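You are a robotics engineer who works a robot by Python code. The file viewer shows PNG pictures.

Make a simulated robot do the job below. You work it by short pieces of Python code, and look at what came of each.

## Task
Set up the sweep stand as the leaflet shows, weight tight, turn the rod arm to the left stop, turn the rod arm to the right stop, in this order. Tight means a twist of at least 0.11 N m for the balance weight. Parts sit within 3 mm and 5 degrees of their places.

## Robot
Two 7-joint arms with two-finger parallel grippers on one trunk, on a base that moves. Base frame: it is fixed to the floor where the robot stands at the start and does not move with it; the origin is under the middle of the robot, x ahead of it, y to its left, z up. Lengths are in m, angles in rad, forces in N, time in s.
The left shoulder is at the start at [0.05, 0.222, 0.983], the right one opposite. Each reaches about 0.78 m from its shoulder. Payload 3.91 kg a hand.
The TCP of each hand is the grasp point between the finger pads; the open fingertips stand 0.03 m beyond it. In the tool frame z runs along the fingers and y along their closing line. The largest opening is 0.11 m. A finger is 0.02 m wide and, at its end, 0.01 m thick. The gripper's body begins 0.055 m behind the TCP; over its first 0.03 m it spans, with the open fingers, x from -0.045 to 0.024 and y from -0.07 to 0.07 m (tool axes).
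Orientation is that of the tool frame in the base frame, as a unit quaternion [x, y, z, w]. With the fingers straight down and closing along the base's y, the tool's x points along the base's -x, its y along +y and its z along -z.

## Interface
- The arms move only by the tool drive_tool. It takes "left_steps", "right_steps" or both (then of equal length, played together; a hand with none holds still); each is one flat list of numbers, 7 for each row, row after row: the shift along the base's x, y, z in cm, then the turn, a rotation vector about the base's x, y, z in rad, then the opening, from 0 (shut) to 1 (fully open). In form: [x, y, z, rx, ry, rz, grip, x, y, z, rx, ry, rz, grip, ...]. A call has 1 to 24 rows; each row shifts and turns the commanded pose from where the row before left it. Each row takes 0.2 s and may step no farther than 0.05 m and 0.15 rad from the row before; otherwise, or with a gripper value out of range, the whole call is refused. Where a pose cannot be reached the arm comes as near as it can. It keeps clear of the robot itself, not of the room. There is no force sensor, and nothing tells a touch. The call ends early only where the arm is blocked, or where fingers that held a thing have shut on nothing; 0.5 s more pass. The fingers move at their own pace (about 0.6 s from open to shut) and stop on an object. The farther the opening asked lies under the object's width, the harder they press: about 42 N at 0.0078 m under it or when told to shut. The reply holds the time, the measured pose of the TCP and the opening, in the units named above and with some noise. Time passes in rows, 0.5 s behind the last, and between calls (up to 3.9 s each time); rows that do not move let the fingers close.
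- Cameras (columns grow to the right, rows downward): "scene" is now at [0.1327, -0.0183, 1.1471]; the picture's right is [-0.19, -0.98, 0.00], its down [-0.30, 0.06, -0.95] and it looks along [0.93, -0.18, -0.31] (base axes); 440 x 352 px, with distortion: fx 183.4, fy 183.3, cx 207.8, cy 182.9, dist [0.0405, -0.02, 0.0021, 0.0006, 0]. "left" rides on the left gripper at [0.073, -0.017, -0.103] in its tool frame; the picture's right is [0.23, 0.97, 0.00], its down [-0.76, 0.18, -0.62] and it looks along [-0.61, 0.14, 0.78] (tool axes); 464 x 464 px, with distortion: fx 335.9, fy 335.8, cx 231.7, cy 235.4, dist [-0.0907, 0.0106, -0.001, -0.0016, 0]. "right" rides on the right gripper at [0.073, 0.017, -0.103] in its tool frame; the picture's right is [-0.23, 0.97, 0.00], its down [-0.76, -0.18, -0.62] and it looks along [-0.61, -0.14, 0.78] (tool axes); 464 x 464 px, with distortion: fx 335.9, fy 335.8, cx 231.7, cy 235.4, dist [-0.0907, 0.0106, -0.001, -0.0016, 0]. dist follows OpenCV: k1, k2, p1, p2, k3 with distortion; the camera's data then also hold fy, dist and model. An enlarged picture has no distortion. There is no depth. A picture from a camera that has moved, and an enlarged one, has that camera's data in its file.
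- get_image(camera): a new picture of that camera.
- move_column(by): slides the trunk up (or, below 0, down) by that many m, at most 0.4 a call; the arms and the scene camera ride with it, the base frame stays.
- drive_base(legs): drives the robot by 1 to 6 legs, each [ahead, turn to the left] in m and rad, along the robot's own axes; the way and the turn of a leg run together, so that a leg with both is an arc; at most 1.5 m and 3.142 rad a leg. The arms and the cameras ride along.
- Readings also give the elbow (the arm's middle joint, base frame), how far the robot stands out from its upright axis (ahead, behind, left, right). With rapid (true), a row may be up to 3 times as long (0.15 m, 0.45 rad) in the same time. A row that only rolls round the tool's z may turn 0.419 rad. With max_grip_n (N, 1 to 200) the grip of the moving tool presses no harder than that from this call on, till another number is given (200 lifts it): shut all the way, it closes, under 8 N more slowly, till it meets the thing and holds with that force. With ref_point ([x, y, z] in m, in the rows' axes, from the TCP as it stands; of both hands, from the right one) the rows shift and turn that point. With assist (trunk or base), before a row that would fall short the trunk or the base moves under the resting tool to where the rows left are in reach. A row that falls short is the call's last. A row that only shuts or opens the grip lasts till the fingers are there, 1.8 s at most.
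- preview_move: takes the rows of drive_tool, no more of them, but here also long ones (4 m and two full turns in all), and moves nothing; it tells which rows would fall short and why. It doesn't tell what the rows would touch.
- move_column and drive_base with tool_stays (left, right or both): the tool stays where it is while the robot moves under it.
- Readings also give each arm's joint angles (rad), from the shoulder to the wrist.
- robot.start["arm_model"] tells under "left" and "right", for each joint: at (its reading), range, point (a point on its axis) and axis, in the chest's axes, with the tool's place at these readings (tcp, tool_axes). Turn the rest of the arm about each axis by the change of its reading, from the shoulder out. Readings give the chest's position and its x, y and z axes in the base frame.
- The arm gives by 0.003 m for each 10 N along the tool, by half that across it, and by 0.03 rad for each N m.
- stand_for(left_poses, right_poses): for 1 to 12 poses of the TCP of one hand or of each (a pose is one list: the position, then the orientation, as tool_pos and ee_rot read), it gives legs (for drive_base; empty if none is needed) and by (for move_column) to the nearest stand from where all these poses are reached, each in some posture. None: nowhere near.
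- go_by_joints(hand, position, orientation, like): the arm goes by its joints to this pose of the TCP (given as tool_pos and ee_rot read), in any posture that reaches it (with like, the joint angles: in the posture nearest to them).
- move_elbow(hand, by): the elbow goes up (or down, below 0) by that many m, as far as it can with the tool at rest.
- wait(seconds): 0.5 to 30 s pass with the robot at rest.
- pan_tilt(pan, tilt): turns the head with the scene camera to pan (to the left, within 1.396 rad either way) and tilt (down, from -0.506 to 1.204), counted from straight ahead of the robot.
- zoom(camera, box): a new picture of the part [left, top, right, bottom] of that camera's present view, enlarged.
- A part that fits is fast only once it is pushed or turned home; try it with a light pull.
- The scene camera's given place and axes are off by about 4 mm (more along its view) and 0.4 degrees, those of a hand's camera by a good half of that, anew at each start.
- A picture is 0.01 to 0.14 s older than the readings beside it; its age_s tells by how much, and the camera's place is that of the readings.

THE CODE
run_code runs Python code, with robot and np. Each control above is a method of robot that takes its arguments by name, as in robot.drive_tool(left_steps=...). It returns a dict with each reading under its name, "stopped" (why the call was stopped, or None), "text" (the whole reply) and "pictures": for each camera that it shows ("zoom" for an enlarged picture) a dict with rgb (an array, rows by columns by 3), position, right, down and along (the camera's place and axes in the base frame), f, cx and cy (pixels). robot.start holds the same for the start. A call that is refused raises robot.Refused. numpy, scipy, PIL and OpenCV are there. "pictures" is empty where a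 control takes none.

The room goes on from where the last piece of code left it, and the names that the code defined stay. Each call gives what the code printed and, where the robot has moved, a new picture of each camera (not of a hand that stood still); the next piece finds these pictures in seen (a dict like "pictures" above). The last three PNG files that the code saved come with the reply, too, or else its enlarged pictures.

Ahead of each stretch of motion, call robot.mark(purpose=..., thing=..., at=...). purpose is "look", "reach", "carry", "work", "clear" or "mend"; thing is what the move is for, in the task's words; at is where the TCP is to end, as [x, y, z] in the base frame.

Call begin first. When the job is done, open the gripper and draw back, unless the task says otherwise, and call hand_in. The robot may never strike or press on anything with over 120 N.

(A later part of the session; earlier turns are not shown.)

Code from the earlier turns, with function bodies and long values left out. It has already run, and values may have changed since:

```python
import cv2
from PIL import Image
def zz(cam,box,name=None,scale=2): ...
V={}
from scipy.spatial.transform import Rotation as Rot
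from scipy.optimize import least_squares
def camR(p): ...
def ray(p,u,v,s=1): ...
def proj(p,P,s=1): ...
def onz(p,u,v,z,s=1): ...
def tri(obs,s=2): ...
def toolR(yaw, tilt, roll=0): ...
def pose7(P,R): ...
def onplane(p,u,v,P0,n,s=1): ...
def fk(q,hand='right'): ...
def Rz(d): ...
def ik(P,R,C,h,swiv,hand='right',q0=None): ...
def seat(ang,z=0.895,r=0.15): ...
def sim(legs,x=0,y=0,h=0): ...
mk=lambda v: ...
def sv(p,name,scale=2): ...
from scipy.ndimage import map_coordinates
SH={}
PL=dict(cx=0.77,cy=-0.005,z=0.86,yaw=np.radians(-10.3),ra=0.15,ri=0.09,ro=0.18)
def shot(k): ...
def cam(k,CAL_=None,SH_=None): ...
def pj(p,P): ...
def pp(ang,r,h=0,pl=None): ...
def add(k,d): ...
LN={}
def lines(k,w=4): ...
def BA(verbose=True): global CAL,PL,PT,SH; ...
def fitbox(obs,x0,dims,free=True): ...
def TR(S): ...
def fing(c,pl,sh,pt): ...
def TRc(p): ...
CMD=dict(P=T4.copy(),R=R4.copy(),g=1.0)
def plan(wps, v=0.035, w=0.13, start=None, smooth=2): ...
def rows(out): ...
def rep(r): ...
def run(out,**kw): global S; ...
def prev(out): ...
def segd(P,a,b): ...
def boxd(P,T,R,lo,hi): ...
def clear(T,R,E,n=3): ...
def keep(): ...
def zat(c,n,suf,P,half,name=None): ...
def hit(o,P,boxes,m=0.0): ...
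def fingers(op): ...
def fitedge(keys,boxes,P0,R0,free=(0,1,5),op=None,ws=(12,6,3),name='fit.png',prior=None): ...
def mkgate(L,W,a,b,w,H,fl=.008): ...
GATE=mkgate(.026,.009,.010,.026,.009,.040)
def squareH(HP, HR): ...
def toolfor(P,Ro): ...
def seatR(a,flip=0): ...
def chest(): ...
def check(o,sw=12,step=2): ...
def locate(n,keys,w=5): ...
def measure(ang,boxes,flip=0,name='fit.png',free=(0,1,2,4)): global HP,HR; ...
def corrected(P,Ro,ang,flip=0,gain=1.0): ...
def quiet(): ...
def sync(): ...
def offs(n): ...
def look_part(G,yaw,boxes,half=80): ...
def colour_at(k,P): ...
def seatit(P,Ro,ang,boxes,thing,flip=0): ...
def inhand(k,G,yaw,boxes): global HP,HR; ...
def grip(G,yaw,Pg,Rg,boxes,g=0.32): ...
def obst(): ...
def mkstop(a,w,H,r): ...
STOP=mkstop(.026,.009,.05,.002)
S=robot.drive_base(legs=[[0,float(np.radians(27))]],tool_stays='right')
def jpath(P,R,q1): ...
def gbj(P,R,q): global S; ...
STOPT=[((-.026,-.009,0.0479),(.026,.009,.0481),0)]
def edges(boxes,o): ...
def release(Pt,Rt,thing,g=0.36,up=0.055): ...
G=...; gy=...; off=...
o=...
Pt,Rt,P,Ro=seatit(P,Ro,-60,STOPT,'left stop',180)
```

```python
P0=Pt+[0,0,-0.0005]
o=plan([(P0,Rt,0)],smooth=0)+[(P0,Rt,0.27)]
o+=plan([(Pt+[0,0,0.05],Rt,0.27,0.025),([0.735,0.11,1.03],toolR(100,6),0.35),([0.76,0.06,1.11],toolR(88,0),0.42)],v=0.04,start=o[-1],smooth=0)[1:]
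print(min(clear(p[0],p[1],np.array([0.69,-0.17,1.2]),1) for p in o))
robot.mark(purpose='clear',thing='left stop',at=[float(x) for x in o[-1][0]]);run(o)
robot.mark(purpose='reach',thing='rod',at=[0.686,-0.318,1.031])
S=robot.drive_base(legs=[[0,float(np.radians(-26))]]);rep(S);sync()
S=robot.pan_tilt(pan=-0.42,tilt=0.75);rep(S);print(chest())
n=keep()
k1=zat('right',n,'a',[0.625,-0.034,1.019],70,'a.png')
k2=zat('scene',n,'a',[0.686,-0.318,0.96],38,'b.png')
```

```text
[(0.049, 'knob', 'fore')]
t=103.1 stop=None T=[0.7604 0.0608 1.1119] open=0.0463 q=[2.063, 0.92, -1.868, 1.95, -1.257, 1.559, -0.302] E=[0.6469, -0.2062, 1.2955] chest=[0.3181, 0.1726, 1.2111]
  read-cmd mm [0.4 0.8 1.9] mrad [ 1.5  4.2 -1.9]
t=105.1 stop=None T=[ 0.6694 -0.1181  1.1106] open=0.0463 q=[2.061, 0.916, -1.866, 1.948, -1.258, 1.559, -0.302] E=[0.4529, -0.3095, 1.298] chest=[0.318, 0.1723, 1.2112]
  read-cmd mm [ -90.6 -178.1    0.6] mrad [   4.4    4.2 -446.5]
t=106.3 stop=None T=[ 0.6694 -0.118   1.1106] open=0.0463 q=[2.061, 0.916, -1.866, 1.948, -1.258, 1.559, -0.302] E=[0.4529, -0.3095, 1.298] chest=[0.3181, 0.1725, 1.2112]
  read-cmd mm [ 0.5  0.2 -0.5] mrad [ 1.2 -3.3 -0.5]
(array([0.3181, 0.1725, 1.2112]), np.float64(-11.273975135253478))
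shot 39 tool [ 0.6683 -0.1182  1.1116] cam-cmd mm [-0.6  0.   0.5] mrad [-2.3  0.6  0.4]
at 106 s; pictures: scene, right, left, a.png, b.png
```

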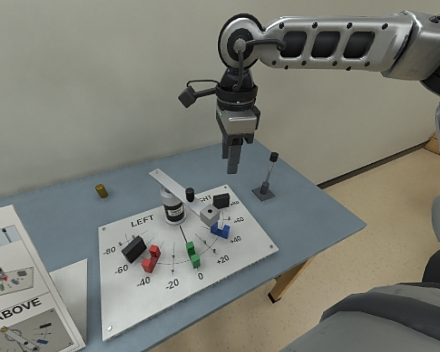

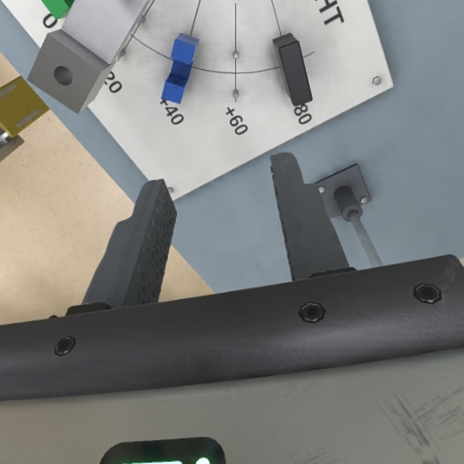

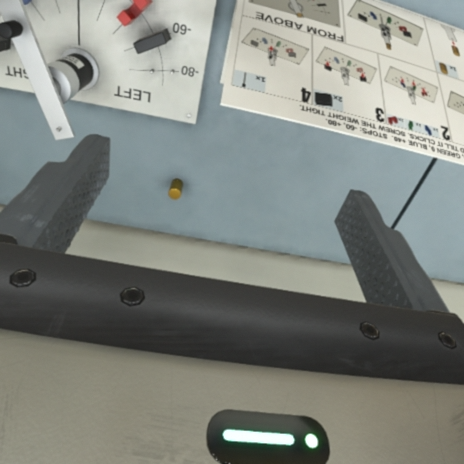

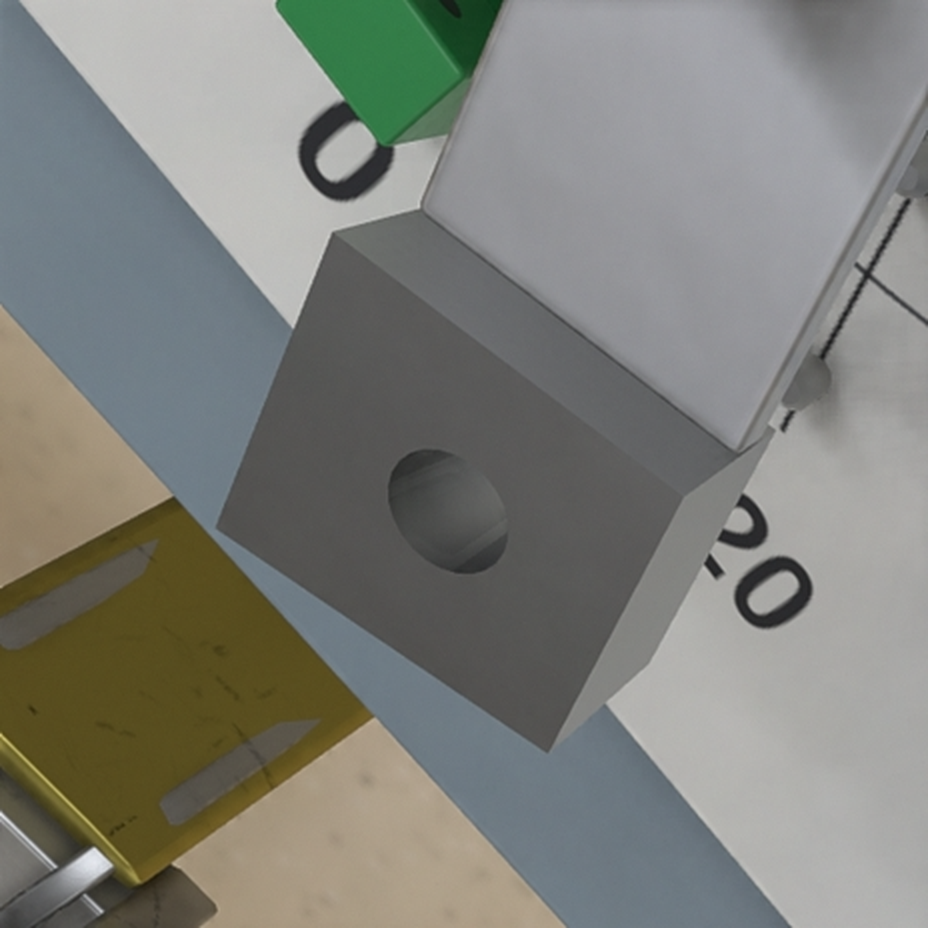

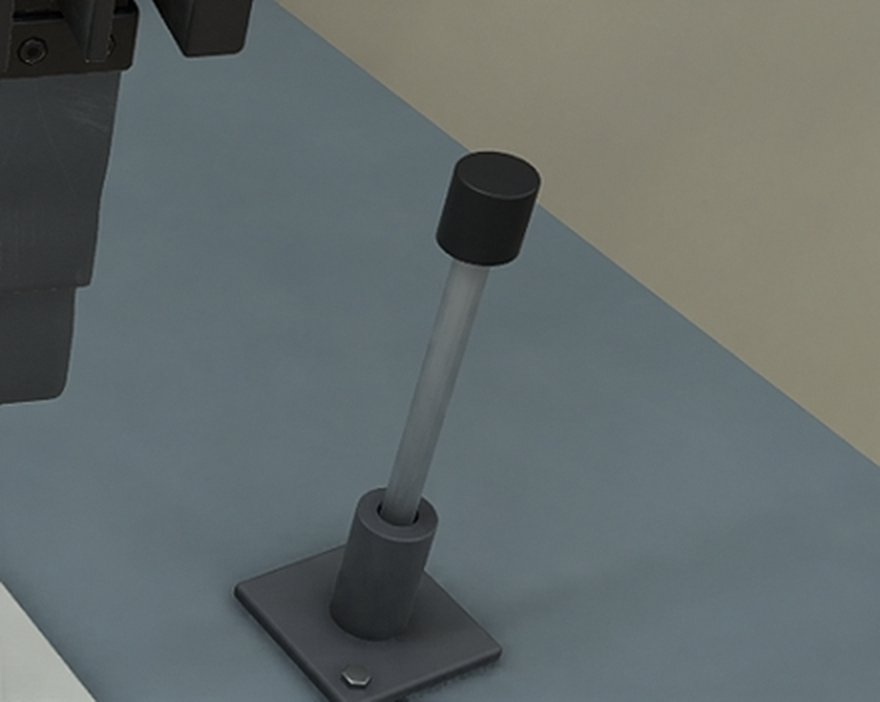

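```python
def locate2(s,keys,w=5):
    for ww in (w,3):
        for k in keys: lines(k,ww)
        def f(x):
            r=[x/[.0007,.0007,.0007,.0015,.0015,.0015]]
            for k in keys:
                L=LN[k]
                if len(L): r.append(((pj(cam(k,None,{s:x}),pp(L[:,0],np.where(L[:,2]>0,PL['ra'],L[:,1])))-L[:,3:5])*L[:,5:7]).sum(1)/0.3)
            return np.concatenate(r)
        so=least_squares(f,SH.get(s,np.zeros(6)),x_scale=1e-3,loss='soft_l1');SH[s]=so.x
    print('locate',s,[len(LN[k]) for k in keys],np.round(so.x*1000,1))
k3=zat('scene',n,'b',pp(0,0.1),62,'a.png');locate2('s39',[k3]);locate2('r39',['r39'])
top=tri([(cam('s4e'),614,113),(cam('s2d'),517,96),(cam(k2),497,174)]);print('rod top',top)
print('holder',tri([(cam('s4e'),396,440),(cam('s2d'),410,486),(cam('r0b'),389,705),(cam(k2),398,513)]))
top=top[0];p=cam(k2);nn=(top-p['position'])*[1,1,0];nn/=np.linalg.norm(nn)
a,b=onplane(p,436,236,top,nn,2),onplane(p,522,247,top,nn,2);print('head bottom',a,b,np.linalg.norm(a-b), onplane(p,474,265,top-0.011*nn,nn,2))
a,b=onplane(p,418,385,top,nn,2),onplane(p,453,390,top,nn,2);print('rod',a,b,np.linalg.norm(a-b))
p=cam(k1);cs=[onz(p,u,v,1.0188,2) for u,v in [(333,233),(683,496),(549,753),(216,526)]];print(cs,np.mean(cs,0))
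hs=np.array([onz(p,u,v,1.0188,2) for u,v in [(388,495),(432,449),(509,528),(465,574),(478,466),(417,555)]]);print(np.linalg.norm(hs-np.mean(cs,0),axis=1))
for ang,bx in [(-60,STOP),(-40,GATE),(0,GATE),(40,GATE)]:
    P,R=fitedge([k3],bx,pp(ang,.15),seatR(ang),ws=(4,3),name=None);print(ang,np.round((P-pp(ang,.15))*1000,1))
```

```text
locate s39 [139] [-0.4 -0.7  0.7 -0.5  0.5 -0.8]
locate r39 [70] [ 0.4 -1.2 -0.7  1.8  1.1 -0.1]
rod top (array([ 0.6873, -0.3179,  1.0202]), [np.float64(0.1), np.float64(0.2), np.float64(0.1)])
holder (array([ 0.6863, -0.3175,  0.8989]), [np.float64(0.4), np.float64(0.4), np.float64(0.5), np.float64(0.3)])
head bottom [ 0.6964 -0.3124  0.9973] [ 0.6776 -0.3238  1.0001] 0.02218900165763959 [ 0.6808 -0.309   0.9985]
rod [ 0.691  -0.3157  0.9469] [ 0.6828 -0.3206  0.9483] 0.009644356638388066
[array([ 0.6369, -0.0156,  1.0188]), array([ 0.6424, -0.047 ,  1.0188]), array([ 0.6129, -0.0523,  1.0188]), array([ 0.6076, -0.0206,  1.0188])] [ 0.625  -0.0339  1.0188]
[0.0053 0.0052 0.0053 0.0053 0.0054 0.0055]
fit [0.7216 0.1327 0.8613] rpy [  0.     0.   -69.68] n [116] med 0.07
-60 [-0.2 -0.3  0. ]
fit [0.6764 0.1072 0.8613] rpy [  0.     0.   -50.01] n [187] med 0.08
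-40 [-0.3  0.1  0. ]
fit [0.6253 0.0181 0.8613] rpy [  0.     0.   -10.37] n [173] med 0.15
0 [ 0.1 -0.2  0. ]
fit [ 0.6429 -0.0826  0.8613] rpy [ 0.   0.  30.1] n [170] med 0.07
40 [0.3 0.2 0. ]
at 106 s; pictures: a.png
```

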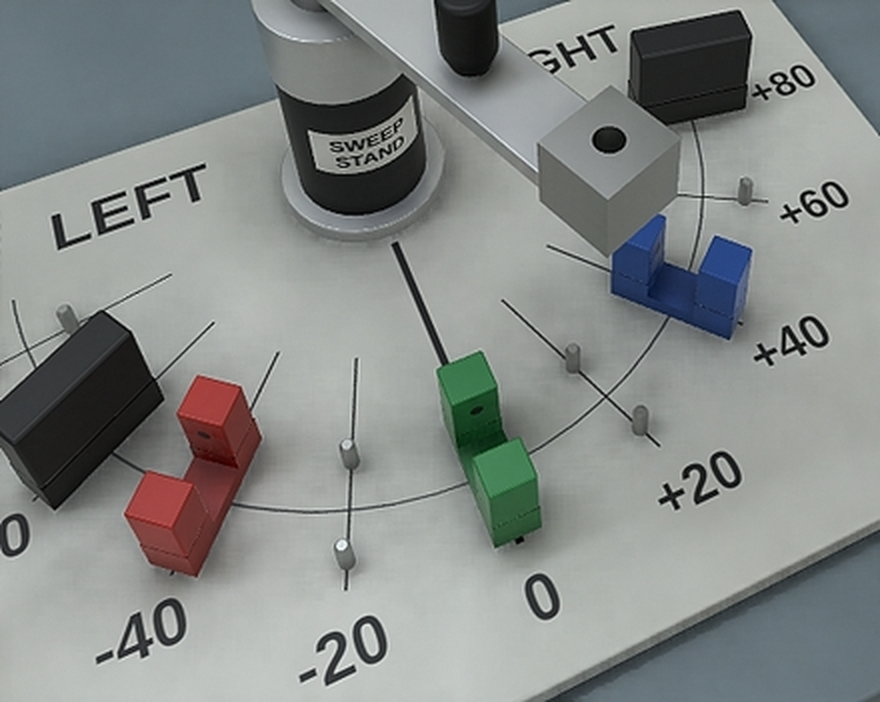

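```python
RT=np.array([0.6873,-0.3179,1.0202]);Rg=toolR(60,0);Pg=RT+[0,0,0.0112]
o=plan([([0.685,-0.29,1.085],Rg,0.42),(Pg+[0,0,0.032],Rg,0.42,0.02)],v=0.044,smooth=1)
check(o,step=3);prev(o)
run(o);n=keep()
k=zat('right',n,'a',RT-[0,0,0.03],90)
def circ(P,r,R=np.eye(3),m=24): return P+r*np.array([[np.cos(t),np.sin(t),0] for t in np.arange(m)*2*np.pi/m])@R.T
def overlay(k,pts,name,sc=2):
    im=cv2.resize(V[k]['rgb'],None,fx=sc,fy=sc,interpolation=cv2.INTER_CUBIC)
    for q in proj(cam(k),np.vstack(pts),sc): cv2.circle(im,(int(round(q[0])),int(round(q[1]))),1,(255,60,0),-1)
    Image.fromarray(im).save(name)
overlay(k,[circ(RT,.011),circ(RT-[0,0,.022],.011),circ(np.array([.6863,-.3175,.899]),.012)],'a.png')
```

```text
0 [ 0.6689 -0.1182  1.1111] [ 2.09  0.91 -1.91  1.94 -1.24  1.54 -0.31] 0.0 0.363 [(0.071, 'block', 'fing'), (0.085, 'bar', 'fing')]
3 [ 0.681  -0.2471  1.0915] [ 2.17  1.08 -2.12  1.72 -1.3   1.52 -0.7 ] 0.0 0.412 [(0.058, 'rod', 'fing'), (0.128, 'rod', 'body')]
6 [ 0.6873 -0.3179  1.0634] [ 2.08  1.13 -2.13  1.53 -1.36  1.49 -0.91] 0.0 0.451 [(0.01, 'rod', 'fing'), (0.095, 'rod', 'body')]
6 rows: every row is in reach
t=108.0 stop=None T=[ 0.6869 -0.3189  1.0641] open=0.0463 q=[1.951, 1.155, -1.944, 1.525, -1.419, 1.559, -0.904] E=[0.401, -0.342, 1.2563] chest=[0.3181, 0.1725, 1.2112]
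  read-cmd mm [-0.4 -1.   0.7] mrad [0.7 2.7 0. ]
shot 40 tool [ 0.6849 -0.318   1.0631] cam-cmd mm [-2.4 -0.1 -0.3] mrad [ 0.4  4.5 -0.3]
at 108 s; pictures: scene, right, a.png
```

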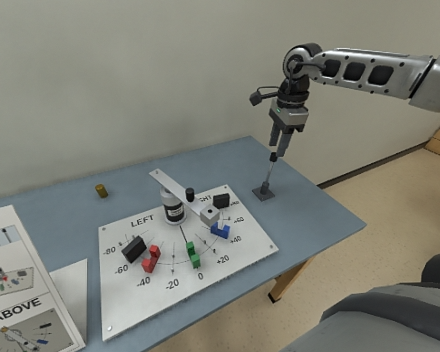

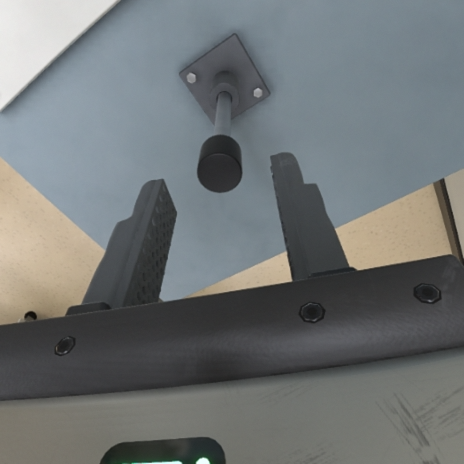

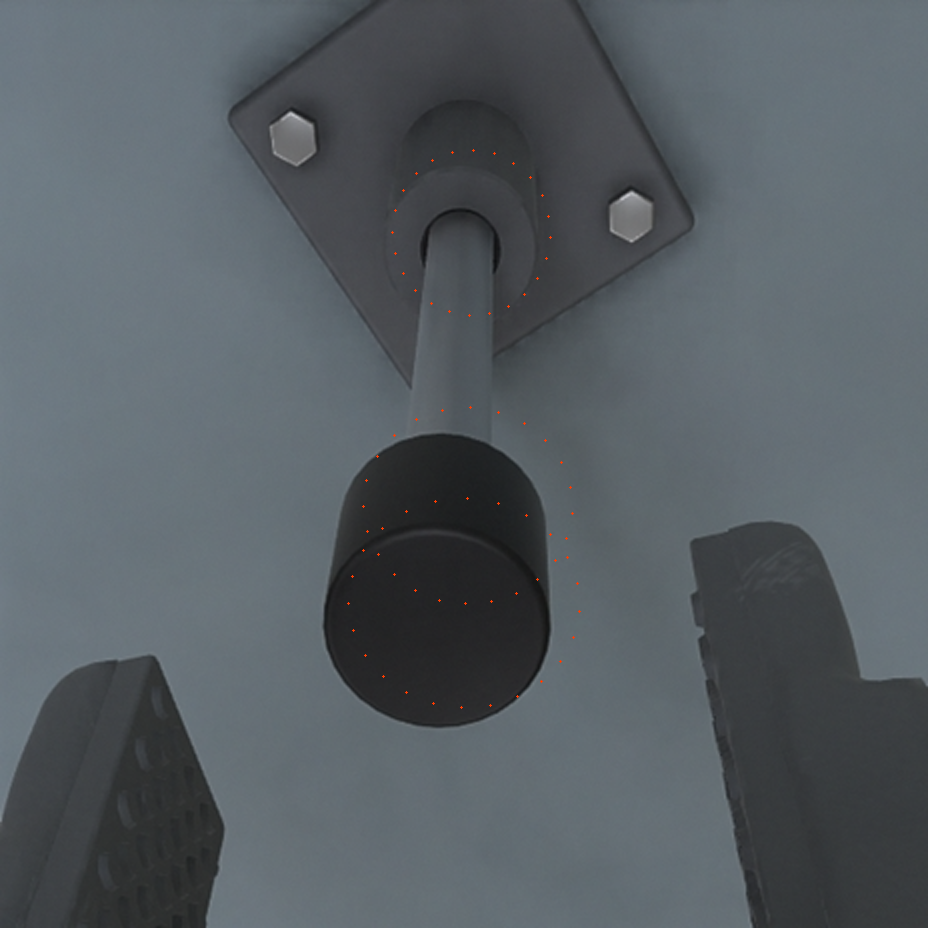

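```python
T,R=TRc(V[k]);Q=onz(cam(k),437,626,1.0195,2);print(Q,Q-T,onz(cam(k),461,247,0.899,2))
Pg=CMD['P']+(Q-T);Pg[2]=1.0314;print(Pg)
o=plan([(Pg,Rg,0.36)],v=0.017,smooth=0)+[(Pg,Rg,0.36),(Pg,Rg,0.0)]
run(o);n=keep()
k=zat('right',n,'a',RT-[0,0,0.04],130,'a.png')
k2=zat('scene',n,'a',[0.686,-0.318,0.97],38,'b.png')
```

```text
[ 0.6837 -0.3179  1.0195] [-0.0012  0.0001 -0.0436] [ 0.6839 -0.3178  0.899 ]
[ 0.6861 -0.3178  1.0314]
t=109.4 stop=None T=[ 0.6854 -0.3157  1.0324] open=0.0202 q=[1.888, 1.169, -1.958, 1.552, -1.445, 1.484, -0.892] E=[0.3987, -0.3418, 1.2457] chest=[0.3181, 0.1725, 1.2112]
  read-cmd mm [-0.7  2.1  1. ] mrad [-1.   1.7  2.8]
shot 41 tool [ 0.6851 -0.3163  1.0329] cam-cmd mm [-1.   1.5  1.5] mrad [-1.5  4.4 -0.7]
at 109 s; pictures: scene, right, a.png, b.png
```

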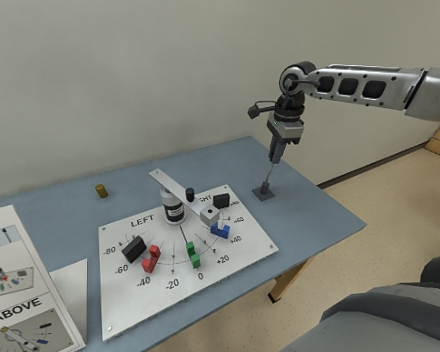

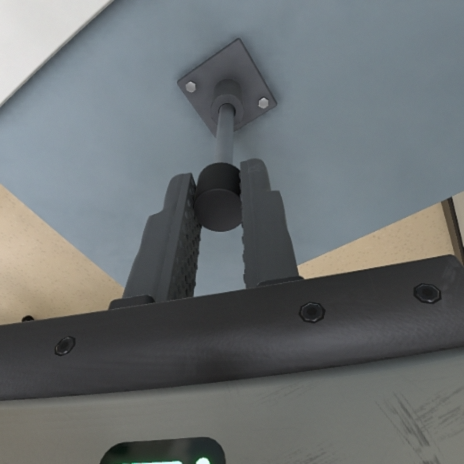

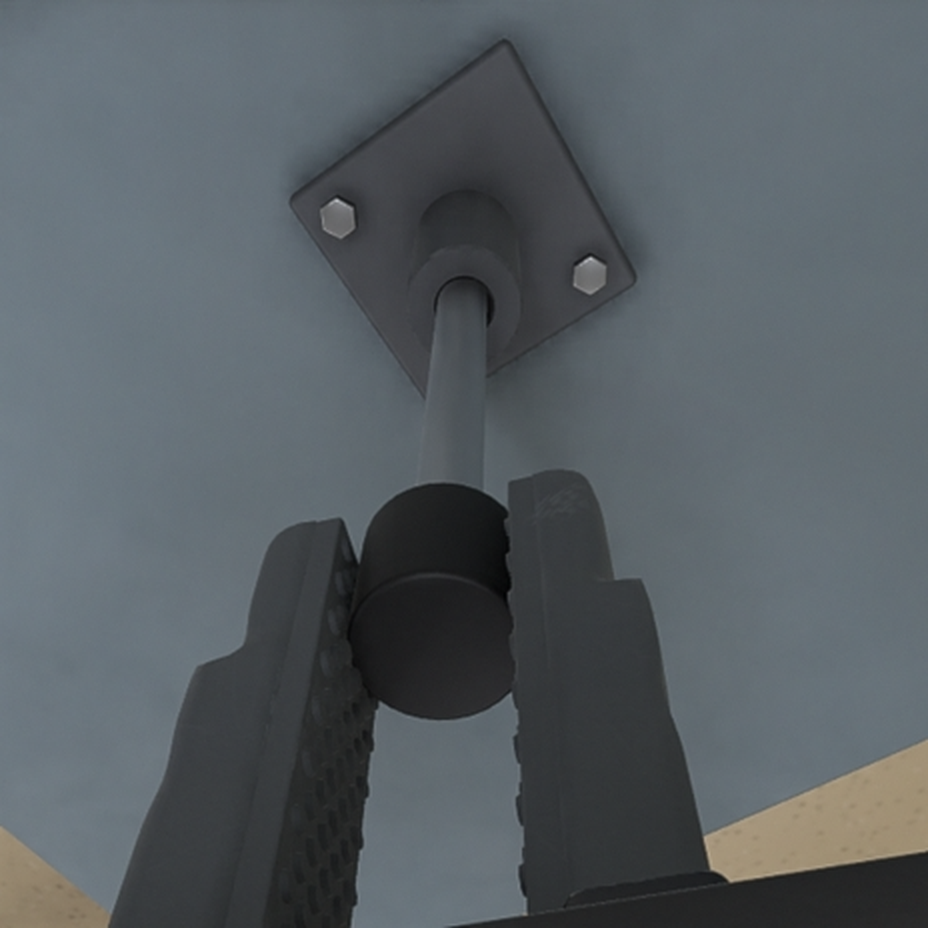

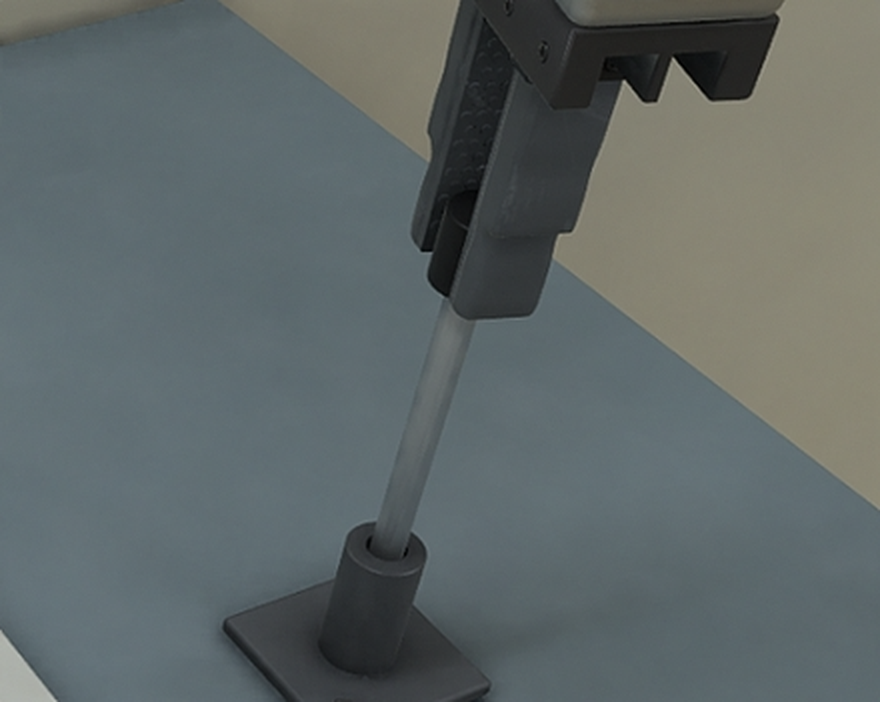

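```python
HOLE=np.array([0.6251,-0.0338,1.0188]);ROD=False
robot.mark(purpose='carry',thing='rod',at=[0.6251,-0.0338,1.053])
o=plan([(CMD['P']+[0,0,0.06],None,0)],v=0.02,smooth=0)
o+=plan([([0.68,-0.29,1.15],None,0),([0.65,-0.15,1.213],None,0),([0.629,-0.054,1.213],None,0),([0.6251,-0.0338,1.21],None,0,0.02)],v=0.042,start=o[-1],smooth=1)[1:]
check(o,step=4);prev(o)
run(o);n=keep()
k=zat('right',n,'a',HOLE+[0,0,0.01],42,'a.png')
k2=zat('scene',n,'a',HOLE+[0,0,0.01],30,'b.png')
k3=zat('scene',n,'b',HOLE+[0,0,0.10],70,'c.png')
k4=zat('right',n,'b',HOLE+[0,0,0.11],95)
```

```text
0 [ 0.6861 -0.3178  1.0314] [ 1.97  1.15 -2.08  1.54 -1.41  1.44 -0.9 ] 0.0 0.448 [(0.217, 'block', 'body'), (0.228, 'bar', 'body')]
4 [ 0.683  -0.3039  1.1207] [ 2.27  1.09 -2.21  1.54 -1.27  1.58 -0.89] 0.0 0.448 [(0.232, 'block', 'fing'), (0.243, 'bar', 'fing')]
8 [ 0.6575 -0.185   1.1972] [ 2.43  0.97 -2.09  1.78 -1.09  1.69 -0.53] 0.0 0.399 [(0.178, 'block', 'fing'), (0.191, 'knob', 'fing')]
12 [ 0.6303 -0.0595  1.2126] [ 2.27  0.79 -1.73  1.95 -0.99  1.71 -0.08] 0.0 0.361 [(0.151, 'knob', 'fing'), (0.154, 'block', 'fing')]
14 [ 0.6251 -0.0338  1.21  ] [ 2.22  0.74 -1.66  1.97 -0.99  1.7   0.01] 0.0 0.356 [(0.144, 'knob', 'fing'), (0.151, 'block', 'fing')]
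14 rows: every row is in reach
t=112.7 stop=None T=[ 0.6243 -0.0325  1.2097] open=0.0202 q=[2.269, 0.733, -1.714, 1.976, -0.967, 1.676, -0.009] E=[0.4693, -0.2689, 1.359] chest=[0.318, 0.1725, 1.211]
  read-cmd mm [-0.8  1.3 -0.3] mrad [-0.3  4.5  2.8]
shot 42 tool [ 0.6231 -0.0337  1.2096] cam-cmd mm [-2.   0.1 -0.4] mrad [-2.4  3.6  0.3]
at 113 s; pictures: scene, right, a.png, b.png, c.png
```

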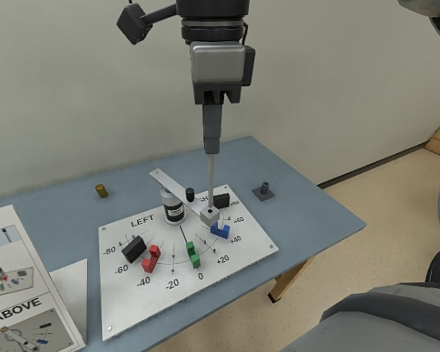

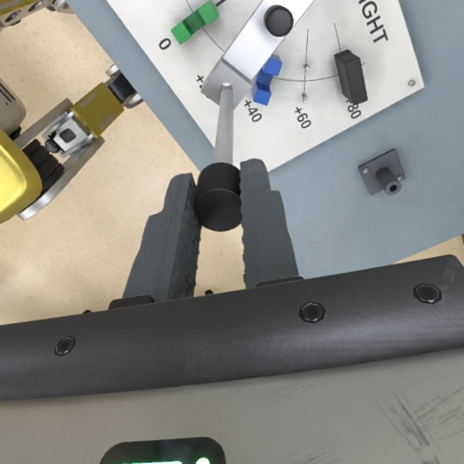

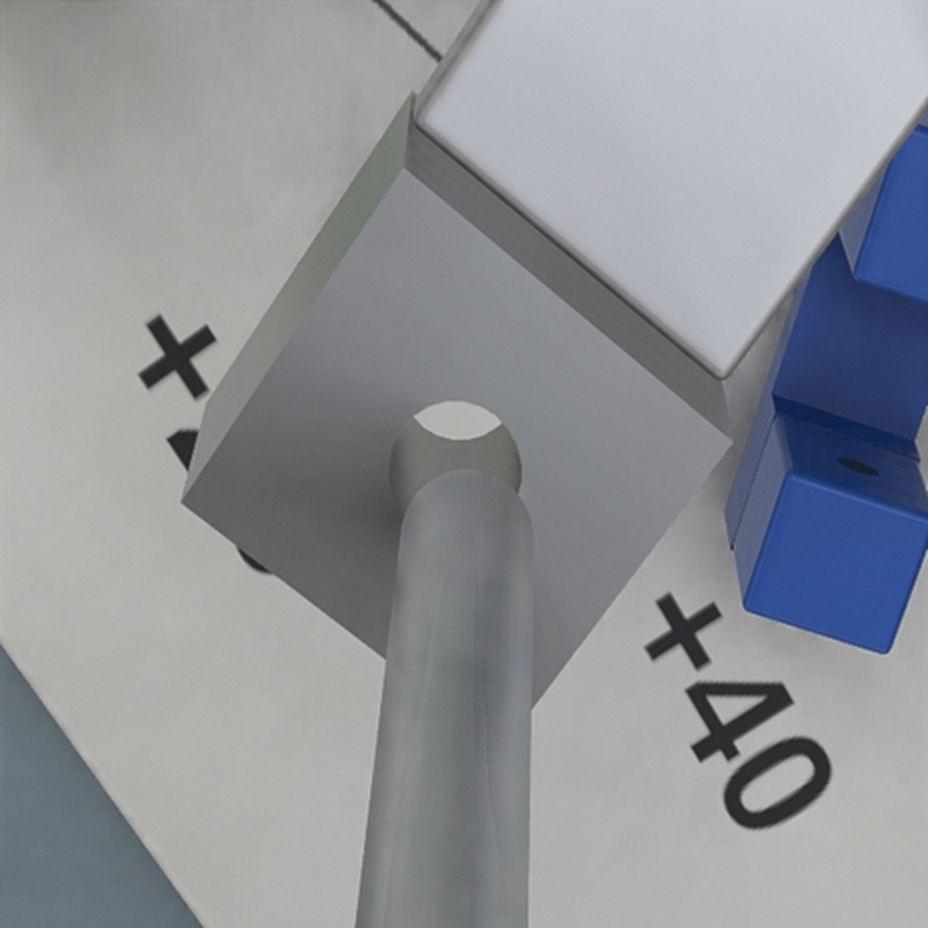

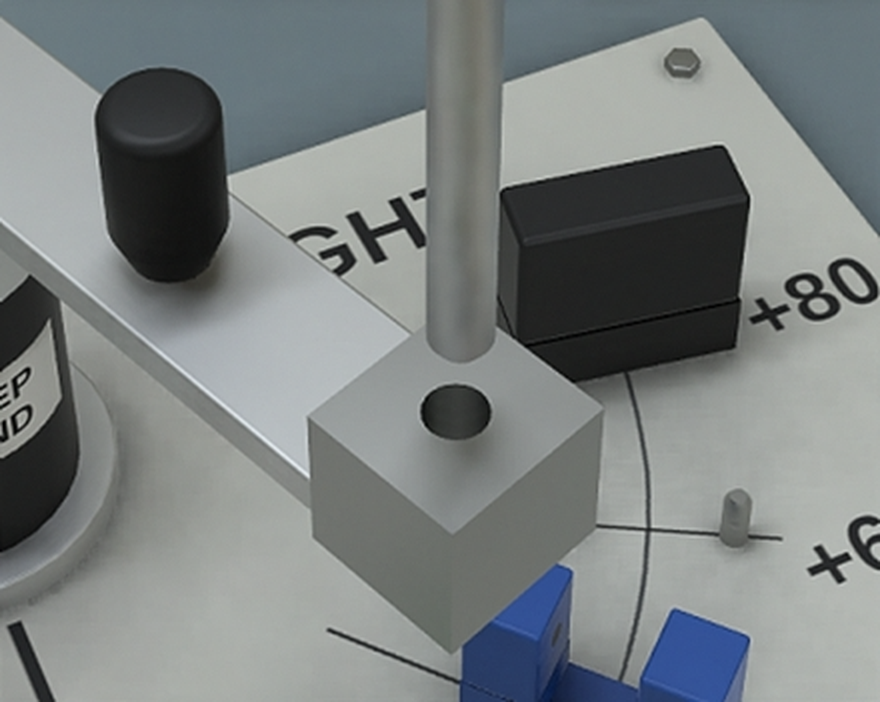

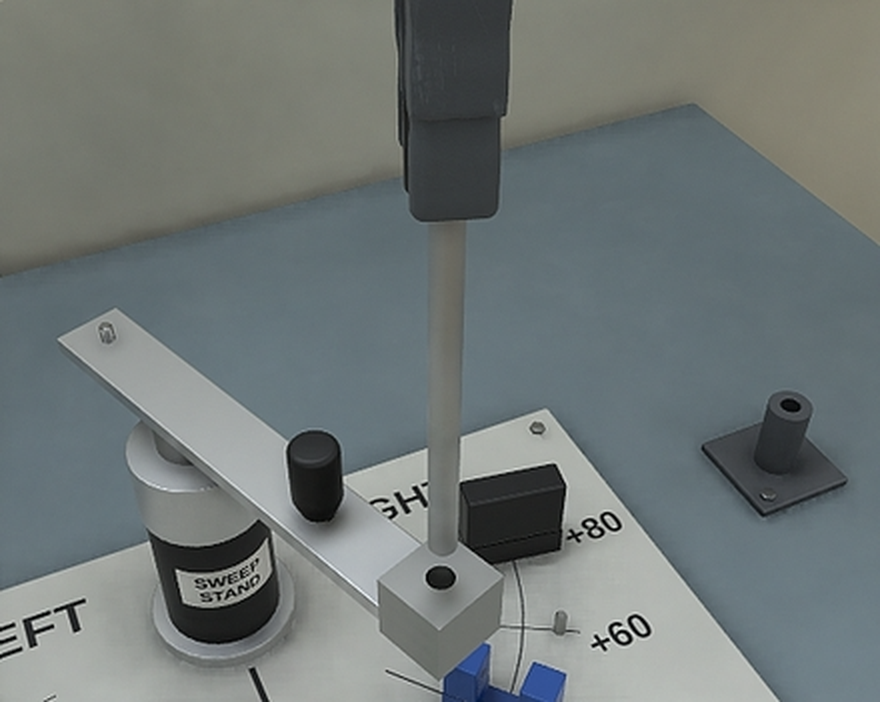

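```python
def rodline(k,A,B,r=0.005,w=7,ts=np.linspace(0,1,30)):
    p=cam(k);im=cv2.GaussianBlur(p['rgb'].astype(np.float32),(0,0),0.7);H,W=im.shape[:2];out=[]
    for t in ts:
        X=A+(B-A)*t;u=pj(p,X)[0];d=pj(p,X+(B-A)*0.01)[0]-u;d/=np.linalg.norm(d);nn=np.array([-d[1],d[0]])
        side=np.cross(B-A,X-p['position']);side/=np.linalg.norm(side);rp=abs((pj(p,X+r*side)[0]-u)@nn)
        if not(rp+w+2<u[0]<W-rp-w-2 and 4<u[1]<H-4): continue
        e=[]
        for sg in(-1,1):
            s=np.arange(-w-1,w+1.01,.25)+sg*rp
            pr=np.mean([[map_coordinates(im[...,c],[u[1]+s*nn[1]+q*d[1],u[0]+s*nn[0]+q*d[0]],order=1) for c in range(3)] for q in(-2,0,2)],0)
            g=np.linalg.norm(pr[:,8:]-pr[:,:-8],axis=0);j=np.argmax(g);e.append((s[4:-4][j],g[j]))
        wd=(e[1][0]-e[0][0])/rp*r
        if min(e[0][1],e[1][1])>10 and abs(wd-2*r)<0.0005: out.append(np.r_[u+nn*(e[0][0]+e[1][0])/2,wd])
    return np.array(out).reshape(-1,3)
def plane(obs):
    D=np.array([ray(cam(k),u,v)[1] for k,L in obs for u,v,_ in L])
    for i in range(3):
        nn=np.linalg.svd(D)[2][-1];e=abs(D@nn);D=D[e<=max(2.5*np.median(e),1e-4)]
    return nn
Q=onz(cam(k),466,545,1.037,2);T,R=TRc(V[k]);B=T+0.036*R[:,2]
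La=rodline(k,Q,B);Lb=rodline(k4,Q,B)
Q2=HOLE+[-0.0004,-0.0005,.018];B2=Q2+[0,0,0.135];SH['s42']=SH['s39']
Lc=rodline(k2,Q2,B2);Ld=rodline(k3,Q2,B2,w=4)
print([(len(L),np.round(np.median(L[:,2]),5)) for L in(La,Lb,Lc,Ld)])
n1=plane([(k,La),(k4,Lb)]);n2=plane([(k2,Lc),(k3,Ld)]);ax=np.cross(n1,n2);ax/=ax[2];print('axis',ax)
H1=onz(cam(k),456,467,HOLE[2],2);H2=onz(cam(k2),456,411,HOLE[2],2);print(H1,H2)
d=np.linalg.solve([n1[:2],n2[:2]],[n1@(cam(k)['position']-H1),n2@(cam(k2)['position']-H2)]);print('axis at hole level, offset mm',d*1000)
nn=(H2-cam(k2)['position'])*[1,1,0];nn/=np.linalg.norm(nn);print('tip',onplane(cam(k2),461,362,H2+np.r_[d,0]-0.004*nn,nn,2))
```

```text
[(12, np.float64(0.01003)), (20, np.float64(0.01)), (7, np.float64(0.00994)), (12, np.float64(0.01022))]
axis [-0.0066  0.0078  1.    ]
[ 0.6234 -0.0344  1.0188] [ 0.6252 -0.034   1.0188]
axis at hole level, offset mm [ 0.7164 -0.9448]
tip [ 0.6225 -0.0328  1.0336]
at 113 s; pictures: none, as the robot has not moved
```

```python
rv=np.cross(ax/np.linalg.norm(ax),[0,0,1]);dR=Rot.from_rotvec(rv).as_matrix()
piv=np.array([CMD['P'][0],CMD['P'][1],HOLE[2]])
Pn=piv+dR@(CMD['P']-piv)-np.r_[d,0]+[0,0,-0.0115]
run(plan([(Pn,dR@CMD['R'],0)],v=0.006,smooth=0));n=keep()
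k=zat('right',n,'a',HOLE+[0,0,0.003],40,'a.png')
k2=zat('scene',n,'a',HOLE+[0,0,0.003],24,'b.png')
k3=zat('scene',n,'b',HOLE+[0,0,0.10],70)
k4=zat('right',n,'b',HOLE+[0,0,0.10],95)
```

```text
t=113.4 stop=None T=[ 0.6258 -0.0335  1.1978] open=0.0202 q=[2.243, 0.744, -1.723, 1.995, -0.988, 1.649, -0.007] E=[0.4672, -0.2731, 1.3519] chest=[0.3181, 0.1723, 1.211]
  read-cmd mm [ 0.2  0.9 -0.7] mrad [ 2.5 -0.6  0. ]
shot 43 tool [ 0.6259 -0.0328  1.1974] cam-cmd mm [ 0.2  1.5 -1.1] mrad [ 3.  -1.5 -0.7]
at 113 s; pictures: scene, right, a.png, b.png
```

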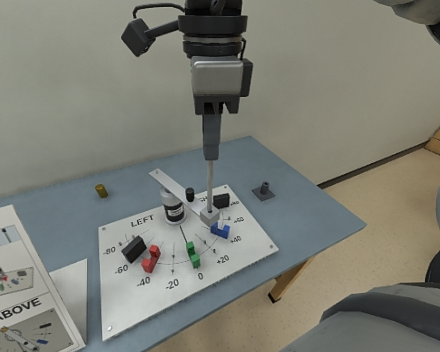

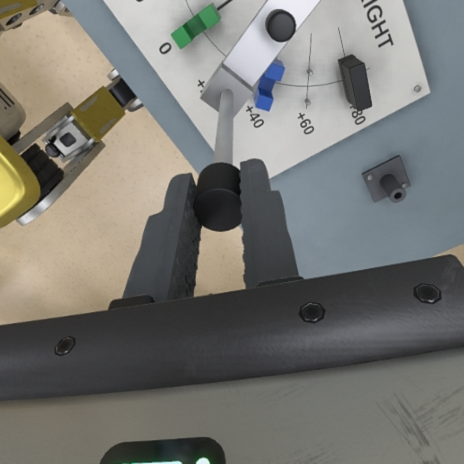

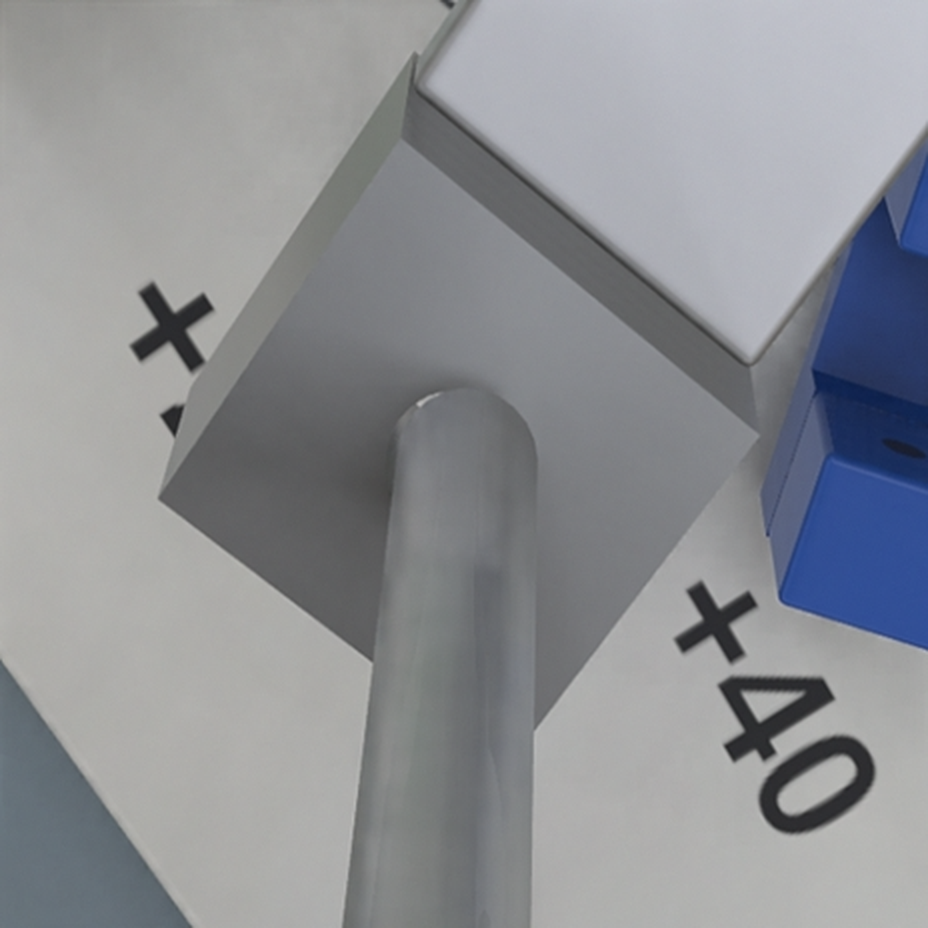

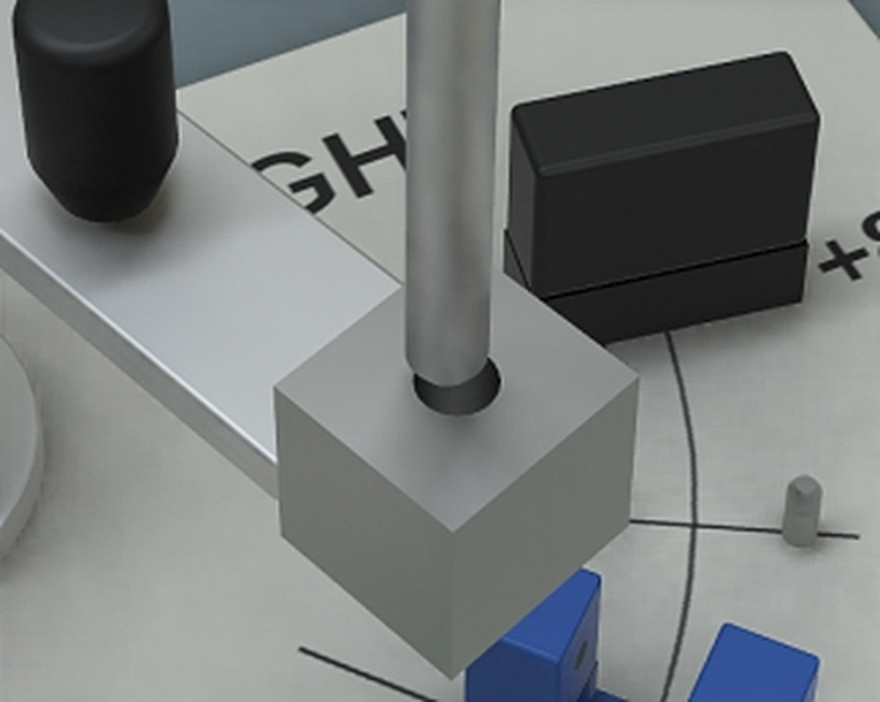

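```python
def rodoff(k,k4,k2,k3,c1,c2):
    T,R=TRc(V[k]);B=T+0.036*R[:,2];SH[shot(k2)]=SH['s39']
    H1=np.mean([onz(cam(k),u,v,HOLE[2],2) for u,v in c1],0);H2=np.mean([onz(cam(k2),u,v,HOLE[2],2) for u,v in c2],0)
    Q=H1+[0,0,.012];La=rodline(k,Q,B,w=9);Lb=rodline(k4,Q,B)
    Q2=H2+[0,0,.012];B2=np.r_[Q2[:2],B[2]-0.015];Lc=rodline(k2,Q2,B2,w=8);Ld=rodline(k3,Q2,B2,w=4)
    print([len(L) for L in(La,Lb,Lc,Ld)])
    n1=plane([(k,La),(k4,Lb)]);n2=plane([(k2,Lc),(k3,Ld)]);ax=np.cross(n1,n2);ax/=ax[2]
    d=np.linalg.solve([n1[:2],n2[:2]],[n1@(cam(k)['position']-H1),n2@(cam(k2)['position']-H2)]);print('axis',ax,'offset mm',d*1000,H1,H2)
    return ax,d
ax,d=rodoff(k,k4,k2,k3,[(158,496),(760,434)],[(274,385),(639,376)])
```

```text
[13, 18, 5, 6]
axis [-0.0009 -0.0013  1.    ] offset mm [1.4201 0.4317] [ 0.6245 -0.033   1.0188] [ 0.6252 -0.0337  1.0188]
at 113 s; pictures: none, as the robot has not moved
```

```python
Pn=CMD['P']-0.9*np.r_[d,0]
run(plan([(Pn+[0,0,-0.0007],None,0),(Pn+[0,0,-0.009],None,0,0.003)],smooth=0));n=keep()
k=zat('right',n,'a',HOLE+[0,0,0.003],40,'a.png')
k2=zat('scene',n,'a',HOLE+[0,0,0.003],24,'b.png')
k3=zat('scene',n,'b',HOLE+[0,0,0.10],70)
k4=zat('right',n,'b',HOLE+[0,0,0.10],95)
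```

```text
t=114.6 stop=None T=[ 0.6245 -0.0351  1.1883] open=0.0202 q=[2.25, 0.749, -1.754, 2.019, -0.995, 1.62, -0.007] E=[0.4652, -0.2741, 1.3515] chest=[0.3182, 0.1725, 1.211]
  read-cmd mm [ 0.1 -0.4 -1.2] mrad [1.5 1.1 0. ]
shot 44 tool [ 0.6243 -0.0349  1.1878] cam-cmd mm [-0.1 -0.2 -1.6] mrad [-0.5  0.1 -0.8]
at 115 s; pictures: scene, right, a.png, b.png
```

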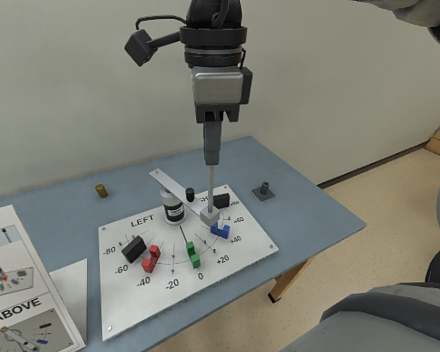

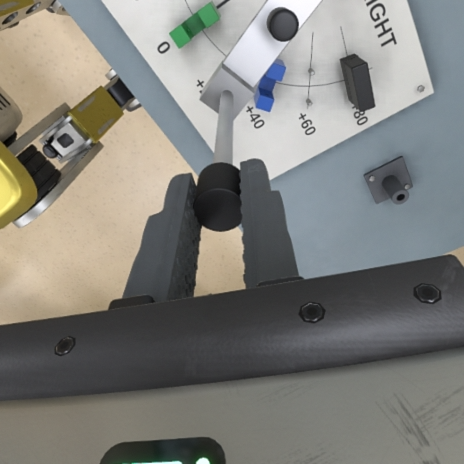

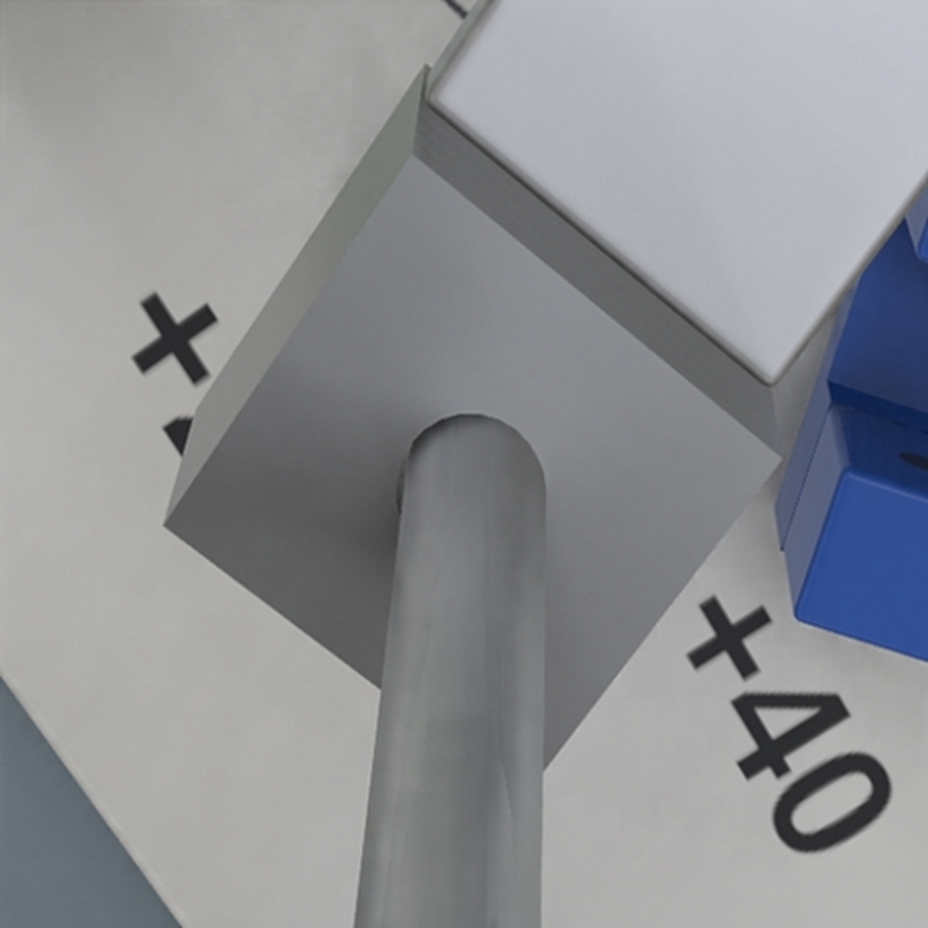

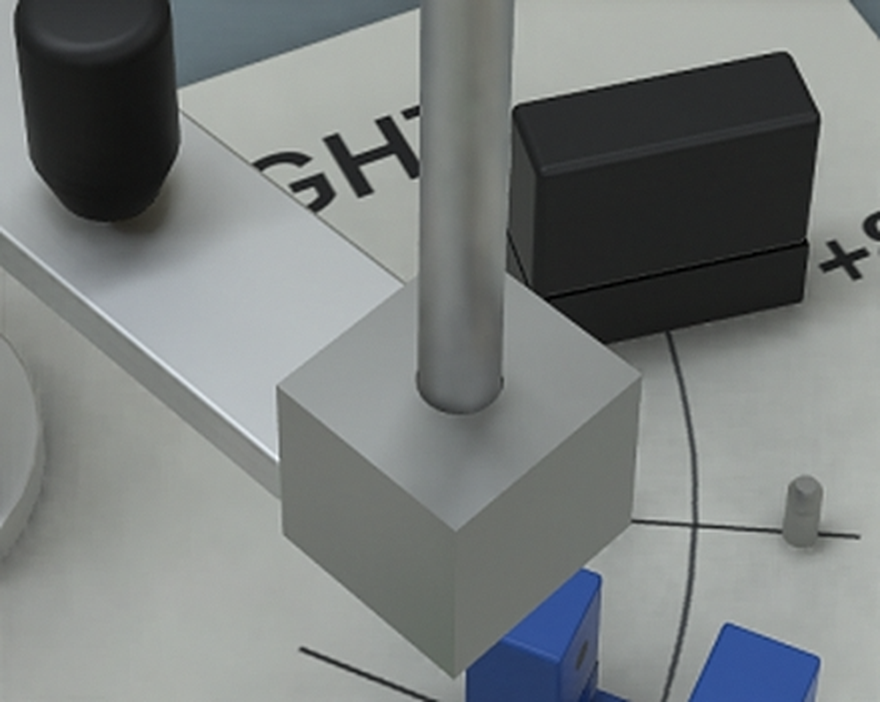

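```python
Pn=CMD['P']+[0.0002,0.0003,0]
for z in (1.15,1.064):
    run(plan([(np.r_[Pn[:2],z],None,0)],v=0.01 if z>1.1 else 0.015,smooth=0))
    if S['right_tool_pos'][2]-z>0.003: print('lag');break
n=keep()
k=zat('right',n,'a',HOLE+[0,0,0.01],90,'a.png')
k2=zat('scene',n,'a',HOLE+[0,0,0.005],24,'b.png')
```

```text
t=115.8 stop=None T=[ 0.6236 -0.0342  1.1487] open=0.0202 q=[2.18, 0.766, -1.792, 2.094, -1.084, 1.539, 0.026] E=[0.4713, -0.2793, 1.3388] chest=[0.3181, 0.1725, 1.211]
  read-cmd mm [-1.   0.2 -1.3] mrad [-0.2  0.1  0. ]
t=117.4 stop=None T=[ 0.6247 -0.0348  1.0627] open=0.0202 q=[2.026, 0.768, -1.918, 2.187, -1.307, 1.367, 0.091] E=[0.4899, -0.2881, 1.3054] chest=[0.3182, 0.1725, 1.2112]
  read-cmd mm [ 0.1 -0.4 -1.3] mrad [-0.2  0.1  0. ]
shot 45 tool [ 0.6248 -0.034   1.0629] cam-cmd mm [ 0.3  0.5 -1.1] mrad [-1.  -0.3  1.1]
at 117 s; pictures: scene, right, a.png, b.png
```

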